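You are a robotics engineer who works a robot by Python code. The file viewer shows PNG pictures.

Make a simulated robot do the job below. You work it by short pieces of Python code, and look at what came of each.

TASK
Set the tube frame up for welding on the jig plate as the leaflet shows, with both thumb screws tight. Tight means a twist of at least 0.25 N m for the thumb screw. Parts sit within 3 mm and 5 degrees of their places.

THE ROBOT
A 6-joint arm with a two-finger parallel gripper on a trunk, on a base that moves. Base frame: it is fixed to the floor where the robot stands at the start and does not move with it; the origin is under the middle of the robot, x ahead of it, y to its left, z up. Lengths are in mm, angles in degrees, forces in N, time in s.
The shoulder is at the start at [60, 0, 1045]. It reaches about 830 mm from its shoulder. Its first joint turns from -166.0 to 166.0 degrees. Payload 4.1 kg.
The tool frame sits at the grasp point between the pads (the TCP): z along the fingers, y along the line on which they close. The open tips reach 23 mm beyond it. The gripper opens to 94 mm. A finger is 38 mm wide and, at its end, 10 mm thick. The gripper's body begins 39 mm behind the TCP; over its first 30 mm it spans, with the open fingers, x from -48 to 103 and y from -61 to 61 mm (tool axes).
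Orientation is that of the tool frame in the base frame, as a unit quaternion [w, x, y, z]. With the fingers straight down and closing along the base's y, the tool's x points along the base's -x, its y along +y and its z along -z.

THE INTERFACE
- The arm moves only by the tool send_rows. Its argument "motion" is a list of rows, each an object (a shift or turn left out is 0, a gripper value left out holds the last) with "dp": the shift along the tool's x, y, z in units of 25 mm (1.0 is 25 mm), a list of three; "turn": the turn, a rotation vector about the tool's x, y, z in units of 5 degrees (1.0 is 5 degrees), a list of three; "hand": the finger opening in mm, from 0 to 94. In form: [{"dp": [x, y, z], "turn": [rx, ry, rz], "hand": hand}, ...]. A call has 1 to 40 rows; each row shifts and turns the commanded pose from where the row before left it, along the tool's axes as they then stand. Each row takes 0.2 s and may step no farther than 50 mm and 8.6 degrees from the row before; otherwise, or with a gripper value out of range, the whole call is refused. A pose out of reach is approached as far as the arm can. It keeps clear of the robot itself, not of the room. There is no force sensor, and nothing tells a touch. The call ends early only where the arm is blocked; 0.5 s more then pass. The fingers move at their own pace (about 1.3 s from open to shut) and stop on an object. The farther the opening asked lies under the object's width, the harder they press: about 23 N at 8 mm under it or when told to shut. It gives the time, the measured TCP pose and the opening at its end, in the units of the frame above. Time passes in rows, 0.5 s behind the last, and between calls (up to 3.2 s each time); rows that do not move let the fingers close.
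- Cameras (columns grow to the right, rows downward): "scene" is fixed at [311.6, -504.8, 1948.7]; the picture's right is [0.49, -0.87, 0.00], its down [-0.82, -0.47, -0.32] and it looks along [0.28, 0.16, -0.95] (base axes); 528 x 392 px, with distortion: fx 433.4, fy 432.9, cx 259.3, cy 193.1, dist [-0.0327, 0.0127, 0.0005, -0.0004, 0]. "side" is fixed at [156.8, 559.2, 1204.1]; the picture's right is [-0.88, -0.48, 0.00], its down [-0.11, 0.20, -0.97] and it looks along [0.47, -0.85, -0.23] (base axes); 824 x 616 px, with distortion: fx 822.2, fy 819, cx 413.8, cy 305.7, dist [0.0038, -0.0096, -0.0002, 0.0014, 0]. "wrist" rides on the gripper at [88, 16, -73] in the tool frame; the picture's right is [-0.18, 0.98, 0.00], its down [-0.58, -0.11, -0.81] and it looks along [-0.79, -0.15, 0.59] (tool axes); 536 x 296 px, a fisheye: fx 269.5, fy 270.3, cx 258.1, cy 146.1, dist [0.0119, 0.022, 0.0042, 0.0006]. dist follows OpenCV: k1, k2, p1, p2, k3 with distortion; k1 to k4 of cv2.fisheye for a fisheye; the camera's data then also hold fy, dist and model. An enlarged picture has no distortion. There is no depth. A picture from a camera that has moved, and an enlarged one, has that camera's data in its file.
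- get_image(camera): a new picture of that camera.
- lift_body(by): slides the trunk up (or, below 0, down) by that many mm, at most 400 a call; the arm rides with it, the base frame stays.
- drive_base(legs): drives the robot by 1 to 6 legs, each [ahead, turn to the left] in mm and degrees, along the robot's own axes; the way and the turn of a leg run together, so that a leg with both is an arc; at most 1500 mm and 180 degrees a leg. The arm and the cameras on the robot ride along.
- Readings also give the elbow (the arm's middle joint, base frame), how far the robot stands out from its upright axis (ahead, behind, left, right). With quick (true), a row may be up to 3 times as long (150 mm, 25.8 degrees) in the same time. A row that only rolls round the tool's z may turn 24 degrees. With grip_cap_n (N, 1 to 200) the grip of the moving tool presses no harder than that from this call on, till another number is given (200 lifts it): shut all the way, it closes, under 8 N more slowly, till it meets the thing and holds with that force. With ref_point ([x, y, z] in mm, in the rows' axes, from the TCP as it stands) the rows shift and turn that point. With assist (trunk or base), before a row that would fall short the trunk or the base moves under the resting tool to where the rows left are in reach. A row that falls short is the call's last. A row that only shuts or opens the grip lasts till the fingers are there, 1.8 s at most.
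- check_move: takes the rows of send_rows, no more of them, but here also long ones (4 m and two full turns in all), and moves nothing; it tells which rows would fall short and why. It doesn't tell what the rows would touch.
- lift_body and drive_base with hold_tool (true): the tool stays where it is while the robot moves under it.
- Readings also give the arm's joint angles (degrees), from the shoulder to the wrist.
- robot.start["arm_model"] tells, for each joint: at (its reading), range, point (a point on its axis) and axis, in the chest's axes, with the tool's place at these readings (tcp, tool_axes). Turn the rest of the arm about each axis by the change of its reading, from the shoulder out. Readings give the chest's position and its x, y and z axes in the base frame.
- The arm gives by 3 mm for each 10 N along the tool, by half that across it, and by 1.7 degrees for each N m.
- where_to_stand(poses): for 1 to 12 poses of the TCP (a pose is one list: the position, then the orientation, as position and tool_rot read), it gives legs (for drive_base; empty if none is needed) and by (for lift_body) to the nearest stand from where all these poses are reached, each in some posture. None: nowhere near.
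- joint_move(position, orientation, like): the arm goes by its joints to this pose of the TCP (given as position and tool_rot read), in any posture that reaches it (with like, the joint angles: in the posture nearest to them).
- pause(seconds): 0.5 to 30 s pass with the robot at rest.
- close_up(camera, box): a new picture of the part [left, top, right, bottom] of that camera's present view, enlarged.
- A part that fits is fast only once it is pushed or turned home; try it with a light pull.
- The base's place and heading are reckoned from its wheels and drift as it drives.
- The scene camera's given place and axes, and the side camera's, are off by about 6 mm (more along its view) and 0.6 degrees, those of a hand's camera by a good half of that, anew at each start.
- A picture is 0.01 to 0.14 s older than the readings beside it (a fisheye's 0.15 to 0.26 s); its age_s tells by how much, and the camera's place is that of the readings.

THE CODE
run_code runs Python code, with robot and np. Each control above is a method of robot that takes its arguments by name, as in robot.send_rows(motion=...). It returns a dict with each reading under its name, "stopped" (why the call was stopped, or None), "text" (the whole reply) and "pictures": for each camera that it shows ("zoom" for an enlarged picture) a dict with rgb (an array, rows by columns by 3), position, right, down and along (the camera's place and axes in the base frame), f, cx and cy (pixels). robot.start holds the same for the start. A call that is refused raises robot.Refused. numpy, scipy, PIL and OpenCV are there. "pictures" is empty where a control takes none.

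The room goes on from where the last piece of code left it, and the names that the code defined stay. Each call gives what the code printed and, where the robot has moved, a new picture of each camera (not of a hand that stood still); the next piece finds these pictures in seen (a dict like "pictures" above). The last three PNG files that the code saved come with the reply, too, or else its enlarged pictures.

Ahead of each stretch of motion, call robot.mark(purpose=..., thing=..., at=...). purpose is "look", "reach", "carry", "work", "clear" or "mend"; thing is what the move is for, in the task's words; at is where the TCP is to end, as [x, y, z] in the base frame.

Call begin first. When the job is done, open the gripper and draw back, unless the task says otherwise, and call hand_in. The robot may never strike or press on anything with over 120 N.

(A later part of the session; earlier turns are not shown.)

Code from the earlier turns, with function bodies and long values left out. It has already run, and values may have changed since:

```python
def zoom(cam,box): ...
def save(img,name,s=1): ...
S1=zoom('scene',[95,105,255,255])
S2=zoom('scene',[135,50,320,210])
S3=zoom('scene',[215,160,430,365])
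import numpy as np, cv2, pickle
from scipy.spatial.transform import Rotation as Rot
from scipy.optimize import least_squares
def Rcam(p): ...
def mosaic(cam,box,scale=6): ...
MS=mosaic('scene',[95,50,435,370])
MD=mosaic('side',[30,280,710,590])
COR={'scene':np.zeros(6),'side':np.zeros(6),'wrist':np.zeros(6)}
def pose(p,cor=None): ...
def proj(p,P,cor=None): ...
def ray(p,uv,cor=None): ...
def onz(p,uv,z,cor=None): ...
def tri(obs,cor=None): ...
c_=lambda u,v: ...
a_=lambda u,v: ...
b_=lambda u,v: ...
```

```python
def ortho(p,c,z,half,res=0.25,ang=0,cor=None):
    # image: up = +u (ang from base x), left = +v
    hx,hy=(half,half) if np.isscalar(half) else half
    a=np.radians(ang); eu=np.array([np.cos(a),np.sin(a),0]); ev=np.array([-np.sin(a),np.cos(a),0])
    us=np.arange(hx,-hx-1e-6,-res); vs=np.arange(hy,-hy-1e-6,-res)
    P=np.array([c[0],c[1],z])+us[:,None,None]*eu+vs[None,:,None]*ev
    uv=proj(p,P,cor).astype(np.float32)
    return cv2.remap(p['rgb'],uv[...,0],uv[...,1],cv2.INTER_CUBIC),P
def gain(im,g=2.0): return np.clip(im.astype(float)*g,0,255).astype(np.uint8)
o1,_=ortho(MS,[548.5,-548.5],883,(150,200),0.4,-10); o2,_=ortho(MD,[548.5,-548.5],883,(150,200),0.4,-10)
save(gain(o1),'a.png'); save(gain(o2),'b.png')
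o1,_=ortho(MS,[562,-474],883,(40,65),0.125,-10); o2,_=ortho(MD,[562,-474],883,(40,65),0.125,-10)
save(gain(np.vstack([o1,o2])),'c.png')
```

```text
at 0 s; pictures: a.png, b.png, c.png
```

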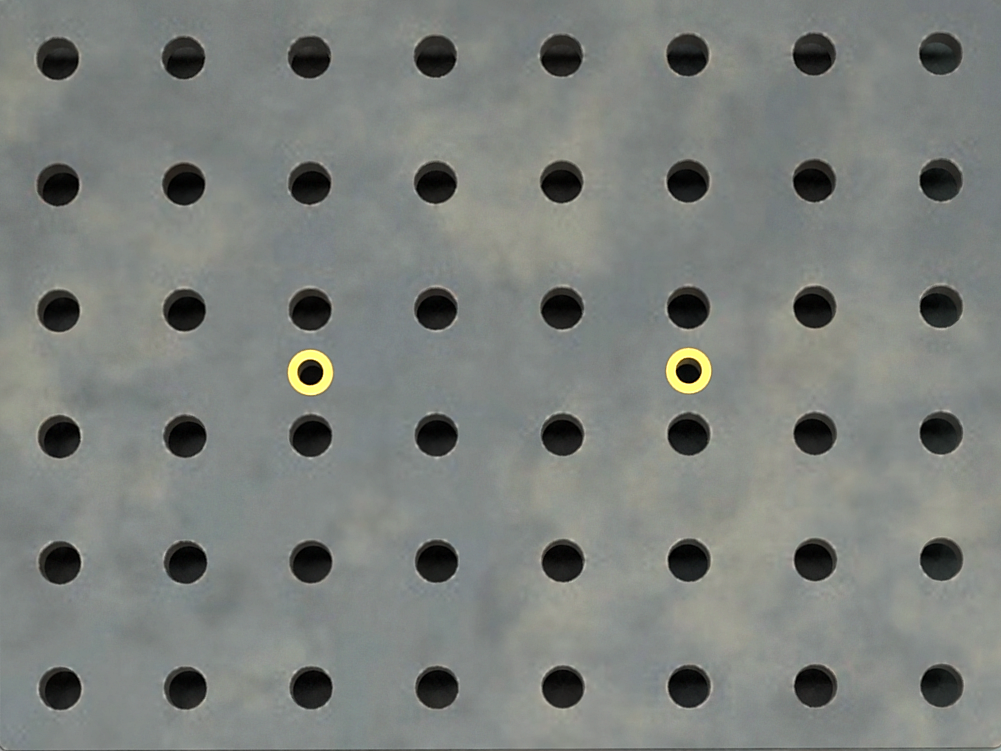

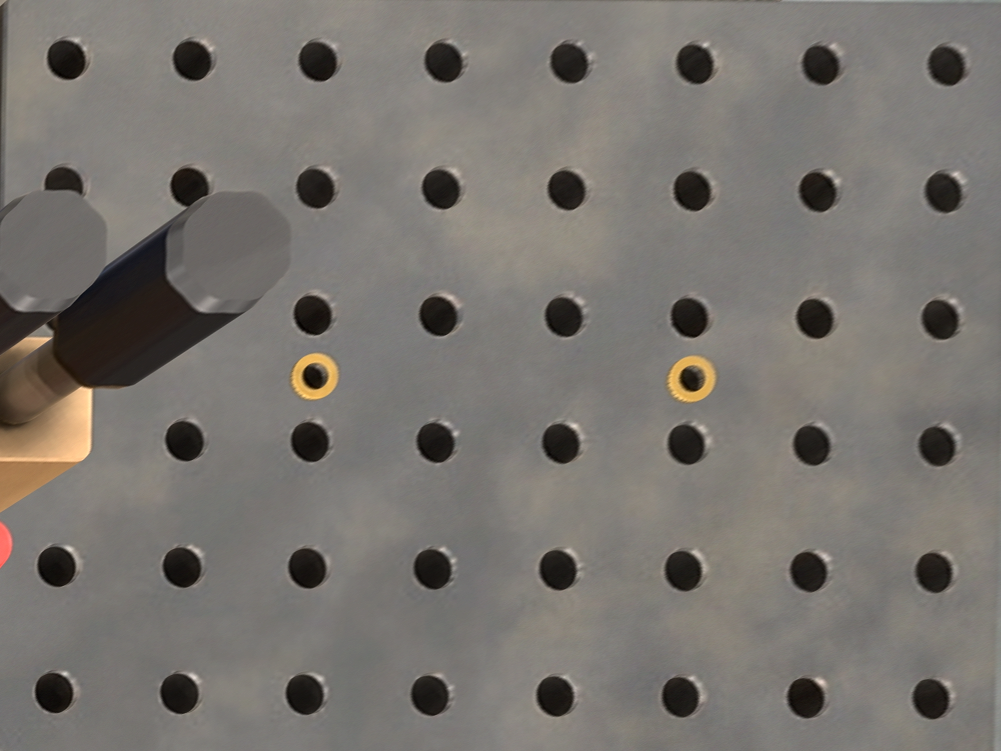

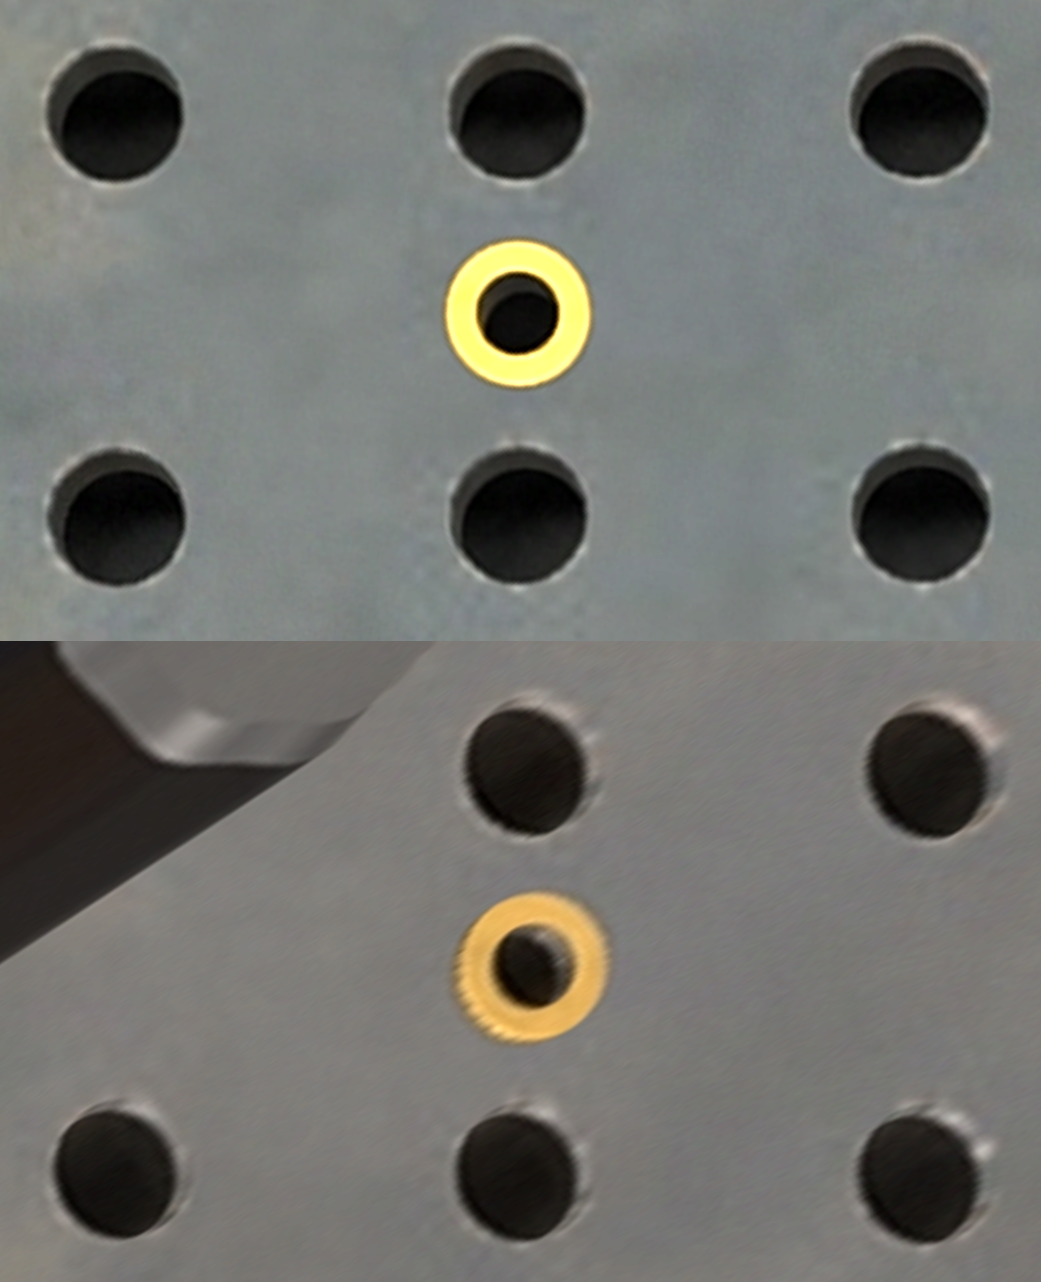

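```python
def q2R(q): return Rot.from_quat([q[1],q[2],q[3],q[0]]).as_matrix()
def R2q(R):
    q=Rot.from_matrix(R).as_quat(); return [q[3],q[0],q[1],q[2]]
ST=dict(robot.start)
def tag(p,cam):
    p=dict(p); p['cam']=cam; p['Rt']=q2R(ST['tool_rot']); p['tcp']=np.array(ST['position'],float); p['gw']=ST['grip_width']; return p
def zoom(cam,box):
    r=robot.close_up(camera=cam,box=[int(round(b)) for b in box])
    return tag(r['pictures']['zoom'],cam)
r=robot.close_up(camera='wrist',box=[130,0,380,140]); print({k:v for k,v in r.items() if k!='pictures'})
W1=tag(r['pictures']['zoom'],'wrist'); print({a:b for a,b in W1.items() if a!='rgb'})
W2=zoom('wrist',[0,0,200,130]); print({a:b for a,b in W2.items() if a!='rgb'})
save(W1['rgb'],'a.png',2); save(W2['rgb'],'b.png',2); save(gain(robot.start['pictures']['wrist']['rgb'],1.5),'c.png',2.5)
```

```text
{'stopped': None, 'text': '1.80 times; it has an f, cx and cy of its own', '1.80 times; it has an f, cx and cy of its own': ''}
{'position': array([ 335.2,  -57.3, 1295.8]), 'right': array([ 0.18,  0.98, -0.  ]), 'down': array([ 0.58, -0.11,  0.81]), 'along': array([ 0.79, -0.15, -0.59]), 'f': 484.7, 'cx': 275.5, 'cy': 430.0, 'age_s': 0.224, 'cam': 'wrist', 'Rt': array([[-1.,  0.,  0.],
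       [ 0.,  1.,  0.],
       [ 0.,  0., -1.]]), 'tcp': array([ 423.6,  -74.9, 1220.1]), 'gw': 93.9}
{'position': array([ 335.2,  -57.3, 1295.8]), 'right': array([ 0.18,  0.98, -0.  ]), 'down': array([ 0.58, -0.11,  0.81]), 'along': array([ 0.79, -0.15, -0.59]), 'f': 411.7, 'cx': 626.0, 'cy': 456.9, 'age_s': 0.224, 'cam': 'wrist', 'Rt': array([[-1.,  0.,  0.],
       [ 0.,  1.,  0.],
       [ 0.,  0., -1.]]), 'tcp': array([ 423.6,  -74.9, 1220.1]), 'gw': 93.9}
at 0 s; pictures: a.png, b.png, c.png
```

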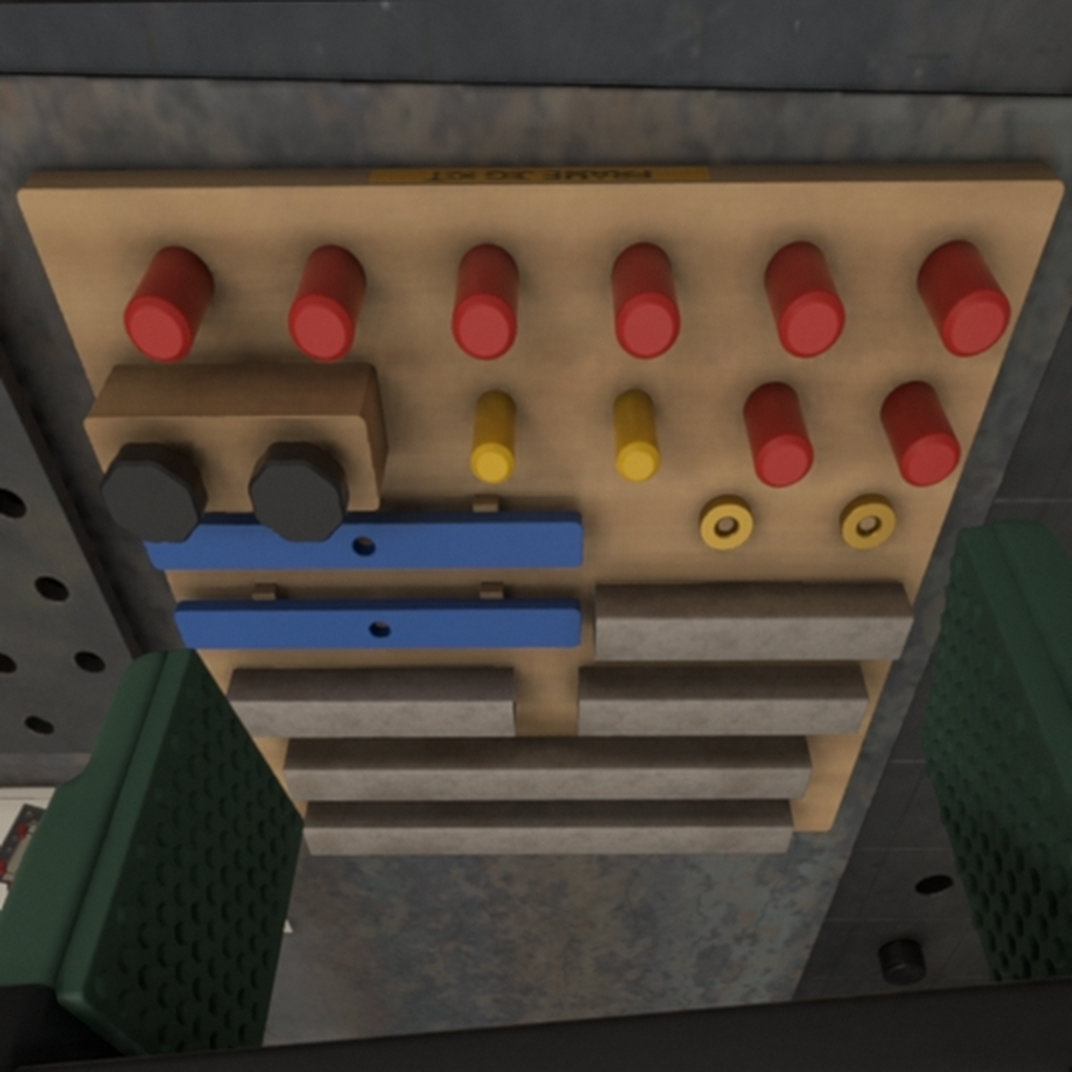

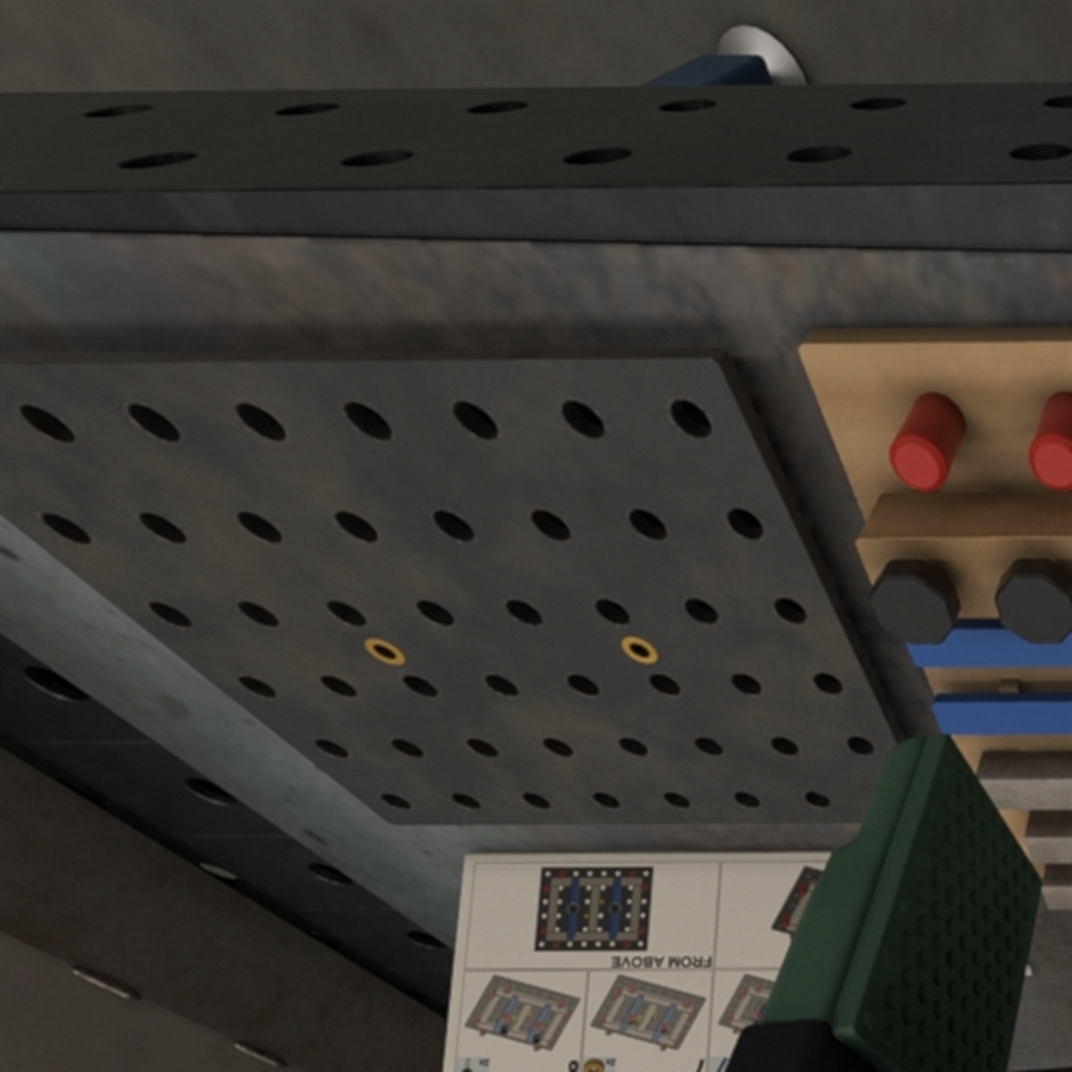

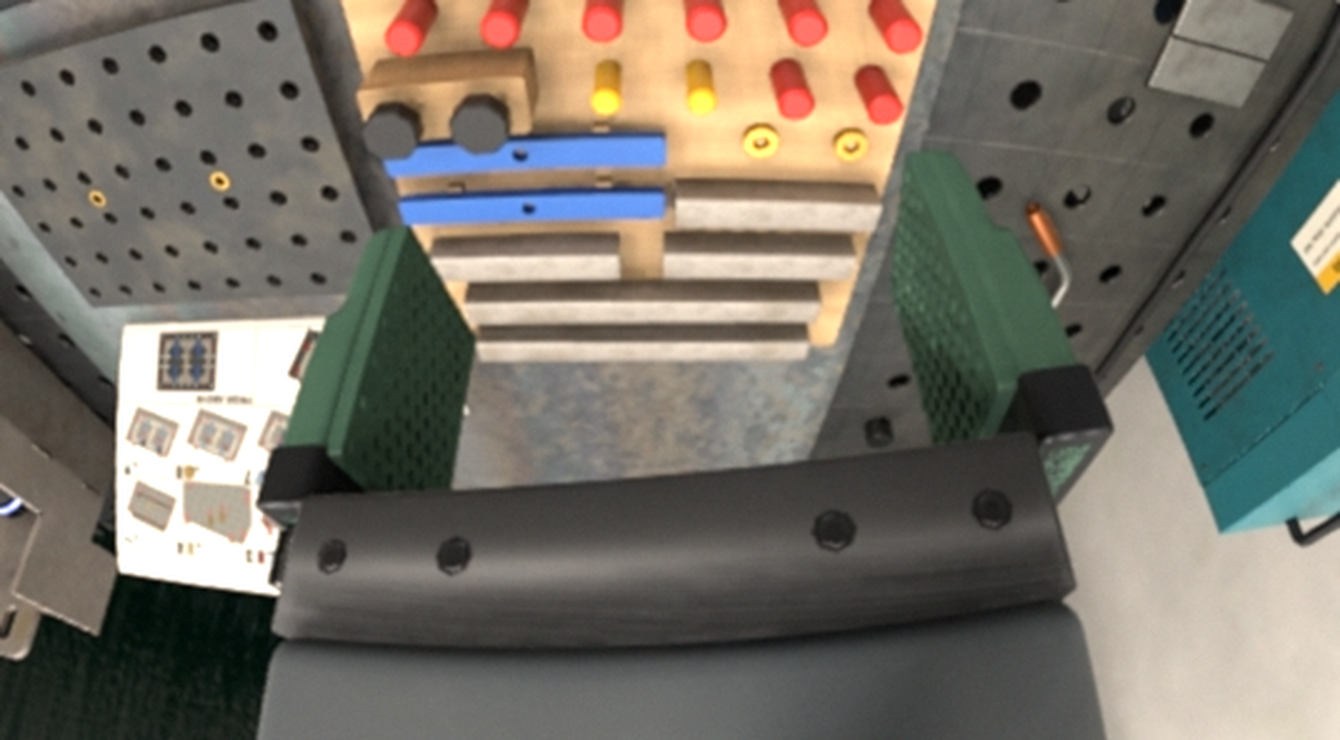

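```python
zb=zoom('scene',[372,176,452,240]); za=zoom('side',[400,262,500,332])
def white_blobs(im,thr,amin,amax):
    g=im.min(2); n,lab,st,ce=cv2.connectedComponentsWithStats((g>thr).astype(np.uint8))
    return np.array([ce[i] for i in range(1,n) if amin<st[i,4]<amax])
def leaf(z,corn,thr,amin,amax):
    # corners TL,TR,BR,BL holes -> (col,row) mm
    dst=np.array([[-175,-125],[175,-125],[175,125],[-175,125]],np.float32)
    H=cv2.getPerspectiveTransform(np.array(corn,np.float32),dst)
    B=white_blobs(z['rgb'],thr,amin,amax); Q=cv2.perspectiveTransform(B[None],H)[0]
    G=np.round((Q-25)/50)*50+25; ok=(np.abs(Q-G).max(1)<6)&(np.abs(G[:,0])<180)&(np.abs(G[:,1])<130)&((np.abs(G[:,0])>170)|(np.abs(G[:,1])>120))
    H,_=cv2.findHomography(B[ok],G[ok]); print(ok.sum(),np.abs(cv2.perspectiveTransform(B[ok][None],H)[0]-G[ok]).max())
    A=np.array([[3,0,630],[0,3,480],[0,0,1]])
    return cv2.warpPerspective(z['rgb'],A@H,(1260,960),flags=cv2.INTER_CUBIC)
L1=leaf(zb,[(214,109),(383,229.5),(302,313.5),(141,196.5)],110,15,120)
za=zoom('side',[395,255,500,335])
L2=leaf(za,[(425/1.4,312/1.4),(723/1.4,236/1.4),(859/1.4,553/1.4),(566/1.4,644/1.4)],110,40,300)
save(gain(L1,1.5),'a.png'); save(gain(L2,1.5),'b.png')
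ot,_=ortho(MS,[680,-120],893,(200,200),0.4,-10); save(gain(ot,1.3),'c.png')
```

```text
16 0.44273423783994303
16 0.2243251144297176
at 0 s; pictures: a.png, b.png, c.png
```

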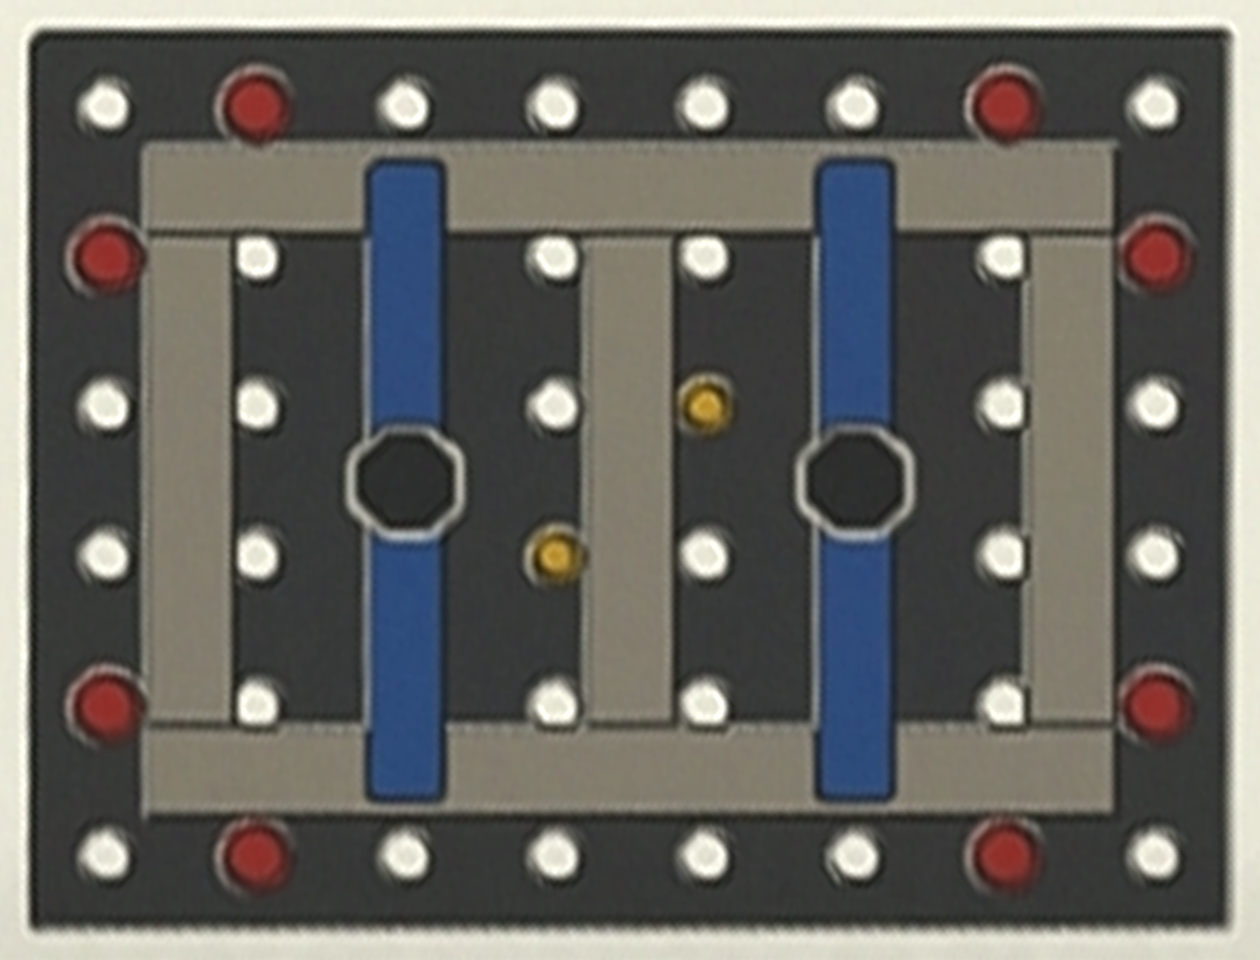

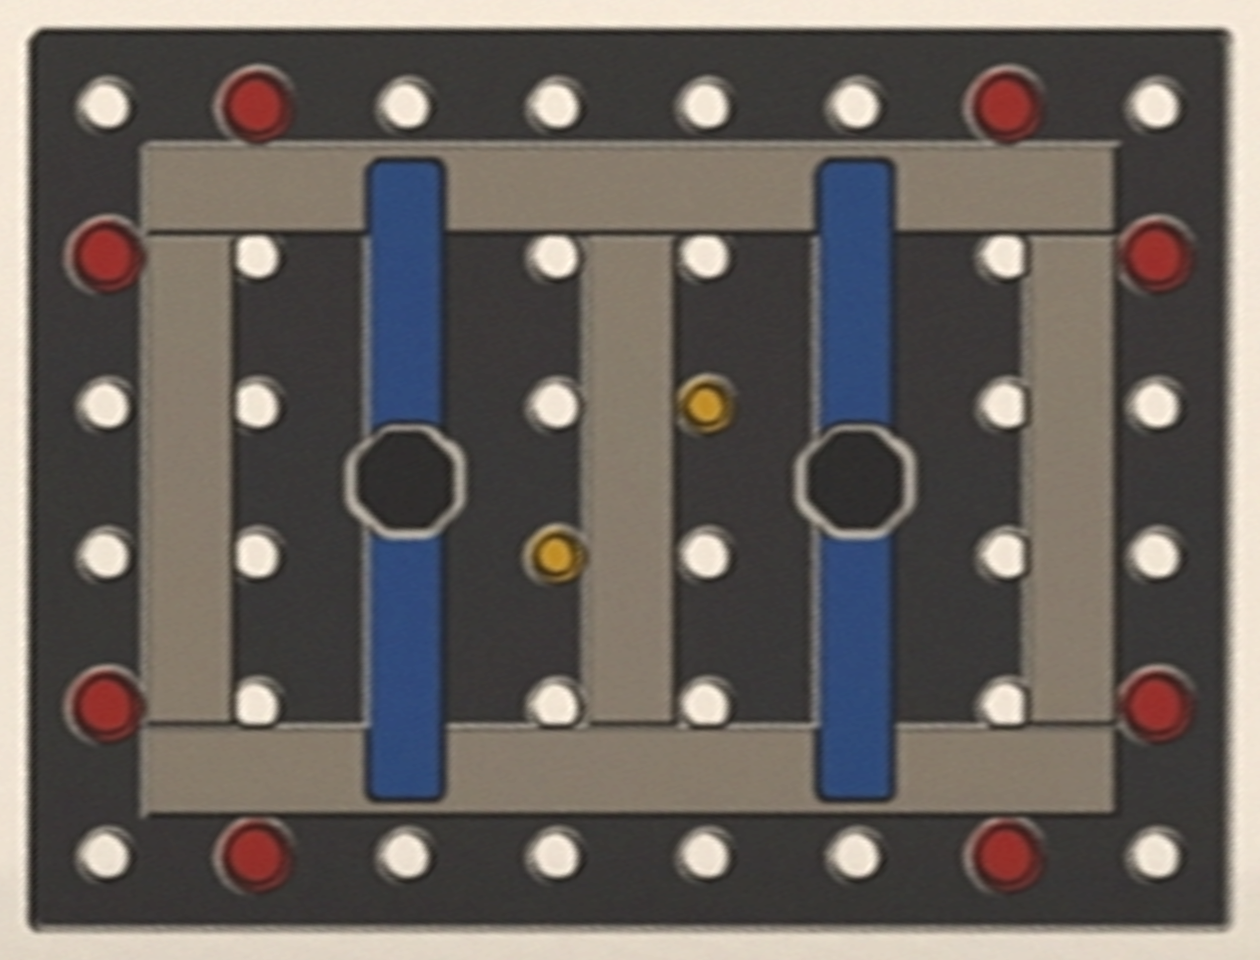

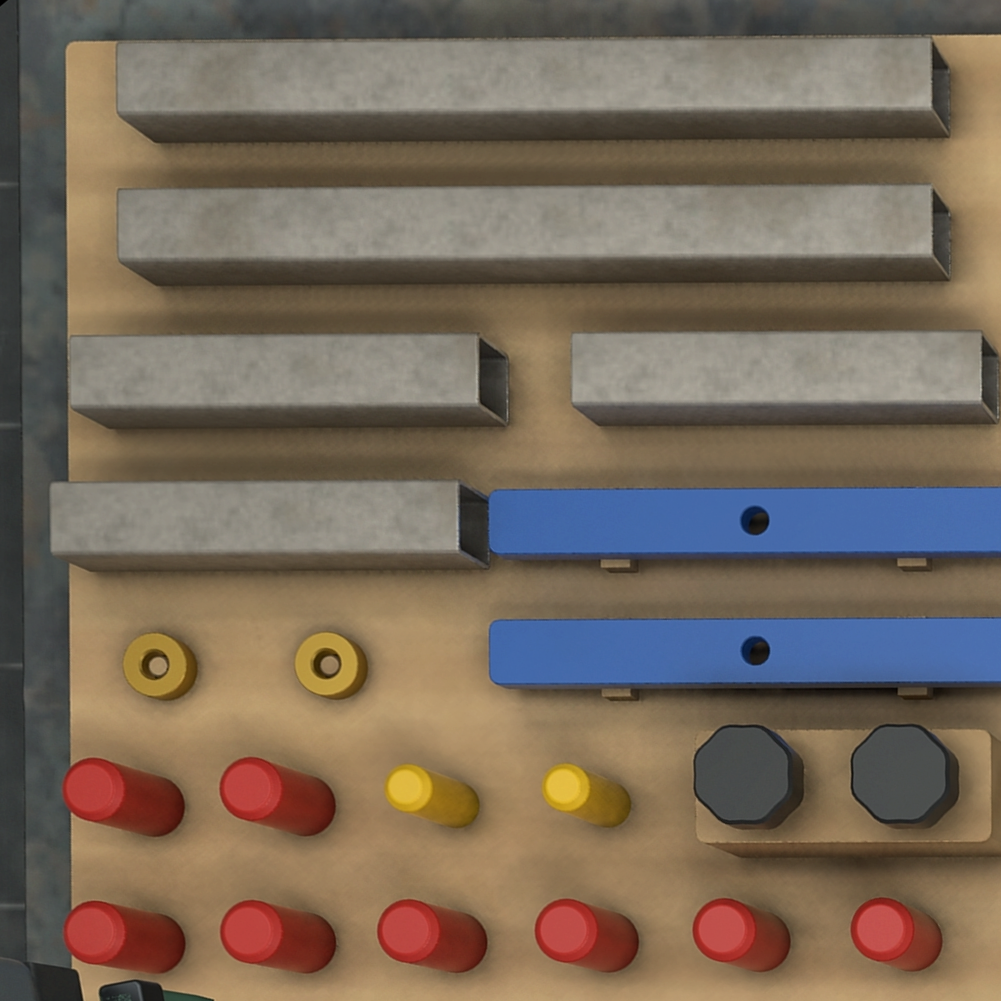

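```python
from scipy import ndimage as ndi
def Rz(a): 
    a=np.radians(a); return np.array([[np.cos(a),-np.sin(a),0],[np.sin(a),np.cos(a),0],[0,0,1]])
PL=np.array([548.5,-548.5,883,-9.8])
def W(p,PLx=None):  # plate -> base
    q=PL if PLx is None else PLx
    return np.asarray(p,float)@Rz(q[3]).T+q[:3]
def Pl(P,PLx=None):
    q=PL if PLx is None else PLx
    return (np.asarray(P,float)-q[:3])@Rz(q[3])
def inside(p,P,m=5):
    R,t=pose(p)
    if ((P-t)@R)[2]<=1: return False
    uv=proj(p,P); h,w=p['rgb'].shape[:2]; return m<uv[0]<w-m and m<uv[1]<h-m
def find_hole(p,P,rad=8.3):
    if not all(inside(p,P+np.array(d)) for d in [(10,0,0),(-10,0,0),(0,10,0),(0,-10,0)]): return None
    c=np.array(P,float)
    for it in range(2):
        o,G=ortho(p,c,P[2],16,0.2); g=cv2.GaussianBlur(o.astype(np.float32).mean(2),(0,0),1)
        rr=np.hypot(G[...,0]-c[0],G[...,1]-c[1]); ring=g[(rr>12)&(rr<15)]; bg=np.median(ring)
        m=g<bg*0.72; lab,n=ndi.label(m)
        if n==0: return None
        k=np.bincount(lab[rr<6],minlength=2); k[0]=0
        if k.max()==0: return None
        m=ndi.binary_fill_holes(lab==k.argmax()); A=m.sum()*0.04
        c=G[m].mean(0)
    if not (0.72<A/(np.pi*rad**2)<1.2) or rr[m].max()>rad+1.6: return None
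    return proj(p,c)
def find_col(p,P,rad,score,frac=0.5,half=None,show=None):
    c=np.array(P,float); half=half or rad*2
    if not inside(p,c): return None
    for it in range(3):
        o,G=ortho(p,c,P[2],half,0.15); s=cv2.GaussianBlur(score(o.astype(np.float32)),(0,0),1)
        rr=np.hypot(G[...,0]-c[0],G[...,1]-c[1])
        hi=np.percentile(s[rr<rad*1.1],75); lo=np.percentile(s[rr>rad*1.3],40)
        m=s>lo+frac*(hi-lo); lab,n=ndi.label(m); k=np.bincount(lab[rr<rad],minlength=2); k[0]=0
        if k.max()==0: return None
        m=ndi.binary_fill_holes(lab==k.argmax()); c=G[m].mean(0); A=m.sum()*0.15**2
    if show is not None:
        oo=o.copy(); oo[m^ndi.binary_erosion(m)]=(0,255,0); show.append(cv2.resize(oo,(160,160)))
    if abs(np.sqrt(A/np.pi)-rad)>1.2: return None
    return proj(p,c)
HOLES=[(u,v) for u in range(-125,126,50) for v in range(-175,176,50)]
OBS=[]  # (pic, key, uv, sigma_px)
def add_plate(p,sig):
    n=0
    for h in HOLES:
        uv=find_hole(p,W([h[0],h[1],0]))
        if uv is not None: OBS.append((p,('h',)+h,uv,sig)); n+=1
    for v in (75,-75):
        uv=find_col(p,W([0,v,0.1]),9,lambda o:o[...,0]-o[...,2])
        if uv is not None: OBS.append((p,('b',0,v),uv,sig*0.7)); n+=1
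    return n
print(add_plate(MS,0.5),add_plate(MD,0.6))
# coarse tray points
def tray_guess():
    r0=np.array([535.4,59.1,913.8]); r5=np.array([481.6,-245.3,913.8]); ev=(r0-r5)/5; eu=np.array([ev[1],-ev[0],0])/np.linalg.norm(ev)
    D={f'r{i}':r0-ev*i for i in range(6)}
    D['r6']=r0+eu*56; D['r7']=r0+eu*56-ev; D['y0']=r0+eu*56-2*ev; D['y1']=r0+eu*56-3*ev
    return D
PT=tray_guess()
rows=[]
for p in (MS,MD,W1):
    rows.append(np.hstack([cv2.resize(gain(ortho(p,PT[k],913.8,20,0.25)[0],1.3),(130,130)) for k in PT]))
save(np.vstack(rows),'a.png')
```

```text
50 45
at 0 s; pictures: a.png
```

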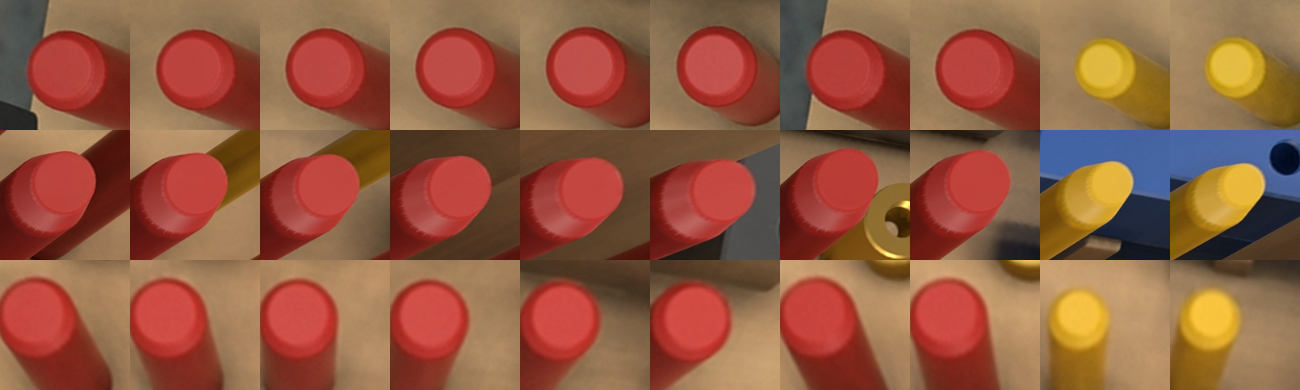

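```python
def find_circle(p,P,rad,search=6,show=None,res=0.15,free=True,arc=None,blur=1.5):
    c=np.array(P,float); half=rad+search+3
    if not inside(p,c): return None
    o,G=ortho(p,c,c[2],half,res); f=cv2.GaussianBlur(o.astype(np.float32),(0,0),blur); n=o.shape[0]; mid=half/res
    gx=cv2.Sobel(f,cv2.CV_32F,1,0)/8; gy=cv2.Sobel(f,cv2.CV_32F,0,1)/8
    th=np.linspace(0,2*np.pi,90,endpoint=False); cs,sn=np.cos(th),np.sin(th)
    S=int(search/res); acc=np.zeros((2*S+1,2*S+1),np.float32); m0=int(round(mid))
    for a,b in zip(cs,sn):
        x=m0+int(round(a*rad/res)); y=m0+int(round(b*rad/res))
        g=np.linalg.norm(gx[y-S:y+S+1,x-S:x+S+1]*a+gy[y-S:y+S+1,x-S:x+S+1]*b,axis=2)
        acc+=np.sqrt(np.minimum(g,6))
    iy,ix=np.unravel_index(cv2.GaussianBlur(acc,(0,0),1).argmax(),acc.shape); x0=m0+ix-S; y0=m0+iy-S; r=rad/res
    for it,wn in enumerate((0.9,0.7,0.5)):
        ds=np.arange(-wn/res,wn/res+.01,0.25)
        X=(x0+np.outer(cs,r+ds)).astype(np.float32); Y=(y0+np.outer(sn,r+ds)).astype(np.float32)
        g=np.linalg.norm(cv2.remap(gx,X,Y,cv2.INTER_CUBIC)*cs[:,None,None]+cv2.remap(gy,X,Y,cv2.INTER_CUBIC)*sn[:,None,None],axis=2)
        k=g.argmax(1); ok=(k>0)&(k<len(ds)-1)&(g.max(1)>0.5); ex=X[np.arange(90),k][ok]; ey=Y[np.arange(90),k][ok]
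        if ok.sum()<25: return None
        s=least_squares(lambda q:np.append(np.hypot(ex-q[0],ey-q[1])-q[2],(q[2]-rad/res)*(0.3 if free else 30)),[x0,y0,r],loss='soft_l1',f_scale=0.7); x0,y0,r=s.x
    C=c+np.array([half-y0*res,half-x0*res,0])
    if show is not None:
        oo=gain(o,1.3).copy()
        for a,b in zip(ex,ey): cv2.circle(oo,(int(round(a)),int(round(b))),1,(0,255,0),-1)
        show.append(cv2.resize(oo,(130,130),interpolation=cv2.INTER_AREA))
    return proj(p,C),r*res,ok.sum(),np.std(s.fun)*res
rows=[];tmp=[]
for p,sig in ((MS,0.6),(MD,0.8),(W1,0.4)):
    sh=[]
    for k in PT:
        f=find_circle(p,PT[k],9 if k[0]=='r' else 6,8,sh,blur=1.5 if p is not W1 else 2.5)
        if f: tmp.append((p,k,f[0],sig)); print(k,np.array(f[1:]),end=' ')
    print(); rows.append(np.hstack(sh+[np.zeros((130,130,3),np.uint8)]*(10-len(sh))))
save(np.vstack(rows),'a.png')
```

```text
r0 [ 9.1  88.    0.08] r1 [ 9.09 89.    0.09] r2 [ 9.06 90.    0.06] r3 [ 9.05 90.    0.04] r4 [ 9.07 90.    0.07] r5 [ 9.08 90.    0.07] r6 [ 9.17 88.    0.08] r7 [ 9.11 88.    0.09] y0 [ 6.72 90.    0.09] y1 [ 6.75 87.    0.1 ] 
r0 [ 9.42 85.    0.13] r1 [ 9.45 84.    0.11] r2 [ 9.44 85.    0.12] r3 [ 9.43 86.    0.14] r4 [ 9.45 85.    0.13] r5 [ 9.49 87.    0.14] r6 [ 9.44 82.    0.13] r7 [ 9.42 85.    0.13] y0 [ 6.46 82.    0.11] y1 [ 6.45 81.    0.11] 
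r0 [ 9.47 31.    0.2 ] r1 [ 9.33 35.    0.22] r2 [ 9.35 90.    0.08] r3 [ 9.4  86.    0.07] r4 [ 9.45 85.    0.1 ] r5 [ 9.43 79.    0.07] r6 [ 9.25 38.    0.23] r7 [ 9.24 38.    0.22] y0 [ 6.63 88.    0.11] y1 [ 6.78 79.    0.18]
at 0 s; pictures: a.png
```

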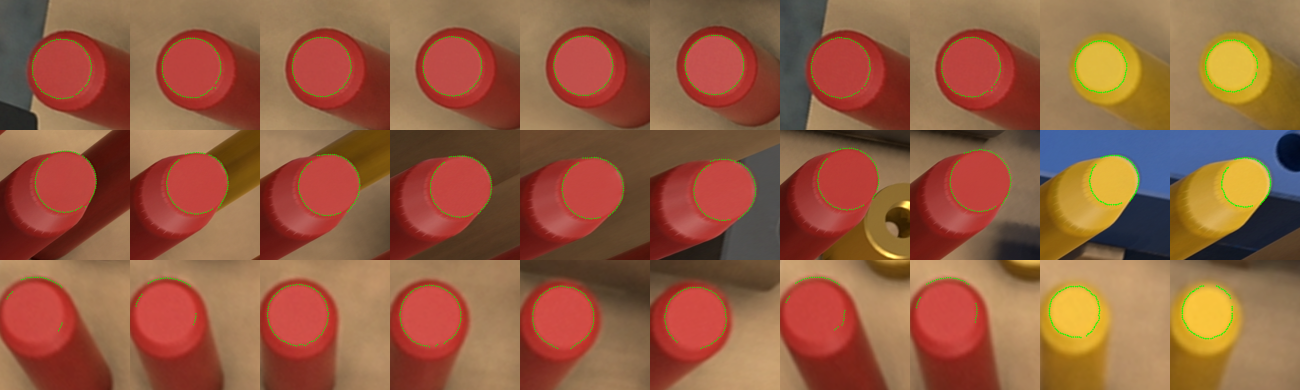

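```python
OBS+= [o for o in tmp if o[0] is not W1]
WZ=[zoom('wrist',b) for b in ([0,0,90,70],[50,0,140,70],[20,60,110,130],[130,0,230,60],[220,0,310,60],[290,0,380,60])]
for z in WZ: print(z['f'],z['rgb'].shape)
rows=[]
for z in WZ:
    n=add_plate(z,z['f']/1000); sh=[]
    for k in PT:
        if not all(inside(z,PT[k]+np.array(d)) for d in [(17,0,0),(-17,0,0),(0,17,0),(0,-17,0)]): continue
        f=find_circle(z,PT[k],9.3 if k[0]=='r' else 6.6,7,sh,blur=2)
        if f and f[2]>70 and f[3]<0.15: OBS.append((z,k,f[0],z['f']/1500)); print(k,np.array(f[1:]),end=' ')
    print(n)
def BA(OBS,verbose=True,prior_fixed=(0.6,6.),prior_w=(0.35,3.5)):
    global PL,COR,PT
    keys=sorted({o[1] for o in OBS if isinstance(o[1],str)})
    x0=np.concatenate([PL,COR['scene'],COR['side'],COR['wrist']]+[PT[k] for k in keys])
    groups={}
    for o in OBS: groups.setdefault(id(o[0]),[]).append(o)
    def unpack(x): return x[:4],{'scene':x[4:10],'side':x[10:16],'wrist':x[16:22]},{k:x[22+3*i:25+3*i] for i,k in enumerate(keys)}
    def res(x,split=False):
        pl,cor,pt=unpack(x); R=[]
        for g in groups.values():
            P=np.array([pt[o[1]] if isinstance(o[1],str) else W([o[1][1],o[1][2],0.1 if o[1][0]=='b' else -0.25],pl) for o in g])
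            R.append(((proj(g[0][0],P,cor)-np.array([o[2] for o in g]))/np.array([o[3] for o in g])[:,None]).ravel())
        if split: return R
        for c,pr in (('scene',prior_fixed),('side',prior_fixed),('wrist',prior_w)):
            R.append(cor[c][:3]/np.radians(pr[0]/1.5)); R.append(cor[c][3:]/(pr[1]/1.5))
        return np.concatenate(R)
    s=least_squares(res,x0,loss='soft_l1',f_scale=2,x_scale='jac')
    PL,COR,pt=unpack(s.x); PT.update(pt)
    if verbose:
        print('PL',PL); 
        for c in COR: print(c,np.degrees(COR[c][:3]),COR[c][3:])
        print('rms',[round(float(np.sqrt(np.mean(r**2))),2) for r in res(s.x,True)])
        print('sd',np.sqrt(np.diag(np.linalg.inv(s.jac.T@s.jac)))[:4])
BA(OBS)
for k in PT: print(k,Pl(PT[k]))
```

```text
679.9 (536, 536, 3)
910.3 (536, 536, 3)
878.3 (536, 536, 3)
1163.7 (536, 536, 3)
1439.0 (536, 536, 3)
1294.7 (536, 536, 3)
24
19
27
r4 [ 9.28 90.    0.05] r5 [ 9.29 90.    0.06] 1
0
0
PL [ 546.96 -538.88  886.39  -10.22]
scene [ 0.67  0.28 -0.37] [ 4.23 -1.72 -3.95]
side [0.04 0.28 0.17] [0.1  2.86 4.44]
wrist [-0.02 -0.1   0.01] [ 1.36 -0.34  0.12]
rms [0.29, 0.25, 0.16, 0.21, 0.16, 0.28]
sd [2.52 1.99 1.96 0.16]
r0 [-117.86  594.69   32.07]
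r1 [-117.86  532.78   32.1 ]
r2 [-117.87  470.84   32.12]
r3 [-117.88  408.89   32.11]
r4 [-117.89  346.94   32.12]
r5 [-117.88  284.99   32.12]
r6 [-61.81 594.74  32.02]
r7 [-61.84 532.75  32.04]
y0 [-61.9  470.77  32.09]
y1 [-61.94 408.82  32.07]
at 0 s; pictures: 078_zoom.png, 079_zoom.png, 080_zoom.png
```

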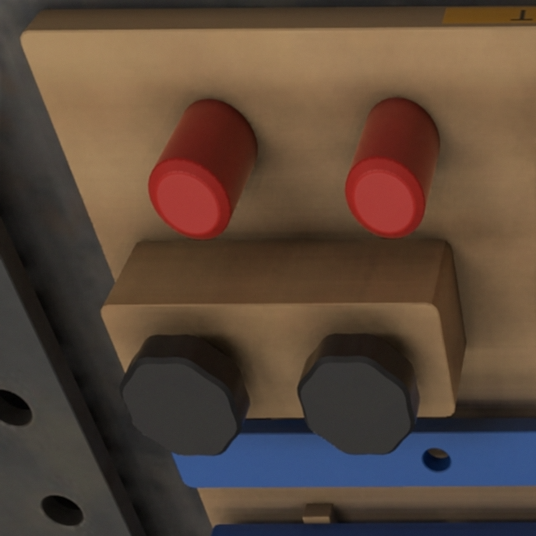

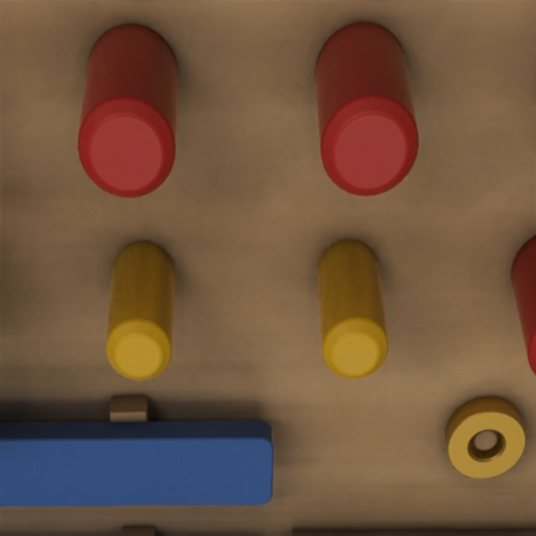

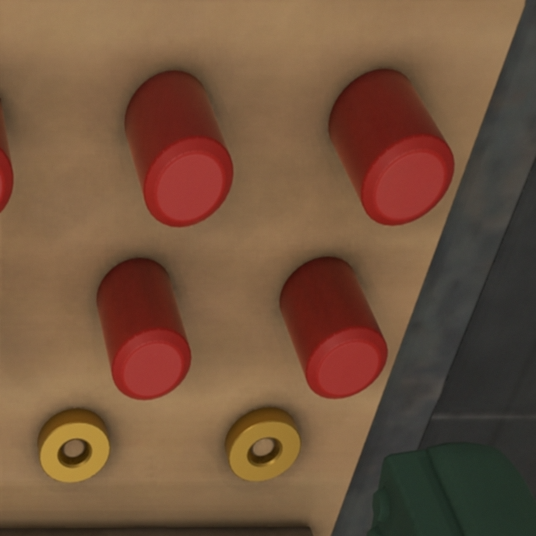

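```python
def grid(p,uc,vc,z,half,res=0.25,step=10,g=1.4):
    hx,hy=(half,half) if np.isscalar(half) else half
    C=W([uc,vc,z]); o,G=ortho(p,C,C[2],(hx,hy),res,PL[3]); o=gain(o,g).copy(); ov=o.copy()
    for u in np.arange(np.ceil((uc-hx)/step)*step,uc+hx,step):
        y=int(round((uc+hx-u)/res)); cv2.line(ov,(0,y),(o.shape[1],y),(0,255,255),1); cv2.putText(o,str(int(u)),(2,y-2),0,0.4,(255,255,255),1)
    for v in np.arange(np.ceil((vc-hy)/step)*step,vc+hy,step):
        x=int(round((vc+hy-v)/res)); cv2.line(ov,(x,0),(x,o.shape[0]),(0,255,255),1); cv2.putText(o,str(int(v)),(x+1,12),0,0.4,(255,255,255),1)
    return cv2.addWeighted(o,0.75,ov,0.25,0)
def tric(name,P0,rad,pics,search=4):
    P=np.array(P0,float)
    for it in range(2):
        ob=[];sh=[];rs=[]
        for p in pics:
            f=find_circle(p,P,rad,search,sh)
            if f: ob.append((p,f[0])); rs.append(round(f[1],2))
        P,e=tri(ob)
    print(name,Pl(P),e,rs); return P,sh
sh=[]
for n,s,d,rad in [('w0',a_(160,226),b_(394,418),12.5),('w1',a_(215,270),b_(516,367),12.5),('s0',a_(363,380),b_(762,244),5.5),('s1',a_(402,337),b_(691,224),5.5),('k0',a_(320,419),b_(863,169),17),('k1',a_(376,463),b_(928,146),17)]:
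    P,e=tri([(MS,s),(MD,d)]); print(n,Pl(P),e)
    P,s_=tric(n,P,rad,[MS,MD],3); sh+=s_
for n,s,d in [('tray c',a_(353,592),b_(1098,284)),('tray c2',a_(319,26),b_(17,324)),('leaflet bl',a_(636,305),b_(639,172))]:
    P,e=tri([(MS,s),(MD,d)]); print(n,Pl(P),e)
save(np.hstack(sh),'c.png')
save(grid(MS,80,440,12,(150,200),0.33,20),'a.png')
save(grid(MD,80,440,12,(150,200),0.33,20),'b.png')
```

```text
w0 [ -5.52 589.11  -5.16] [0.03, 0.03]
w0 [ -5.85 589.68  -5.1 ] [0.1, 0.1] [np.float64(12.65), np.float64(12.56)]
w1 [ -5.95 519.45  -4.87] [0.19, 0.19]
w1 [ -5.9  519.81  -5.04] [0.07, 0.07] [np.float64(12.61), np.float64(12.58)]
s0 [ -3.96 341.81   6.18] [0.03, 0.03]
s0 [ -3.93 341.97   5.68] [0.07, 0.07] [np.float64(5.81), np.float64(5.23)]
s1 [ 48.02 341.92   6.12] [0.07, 0.07]
s1 [ 48.05 341.98   5.68] [0.0, 0.0] [np.float64(5.76), np.float64(5.16)]
k0 [-62.75 329.68  57.25] [0.11, 0.11]
k0 [-62.61 331.52  56.59] [0.82, 0.82] [np.float64(17.68), np.float64(17.48)]
k1 [-61.89 269.91  55.96] [0.18, 0.18]
k1 [-62.53 271.08  56.36] [0.87, 0.87] [np.float64(17.9), np.float64(17.17)]
tray c [-147.52  230.11  -14.58] [0.17, 0.17]
tray c2 [252.09 626.8  -17.07] [0.08, 0.08]
leaflet bl [217.37 209.7  -29.46] [1.55, 1.55]
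at 0 s; pictures: c.png, a.png, b.png
```

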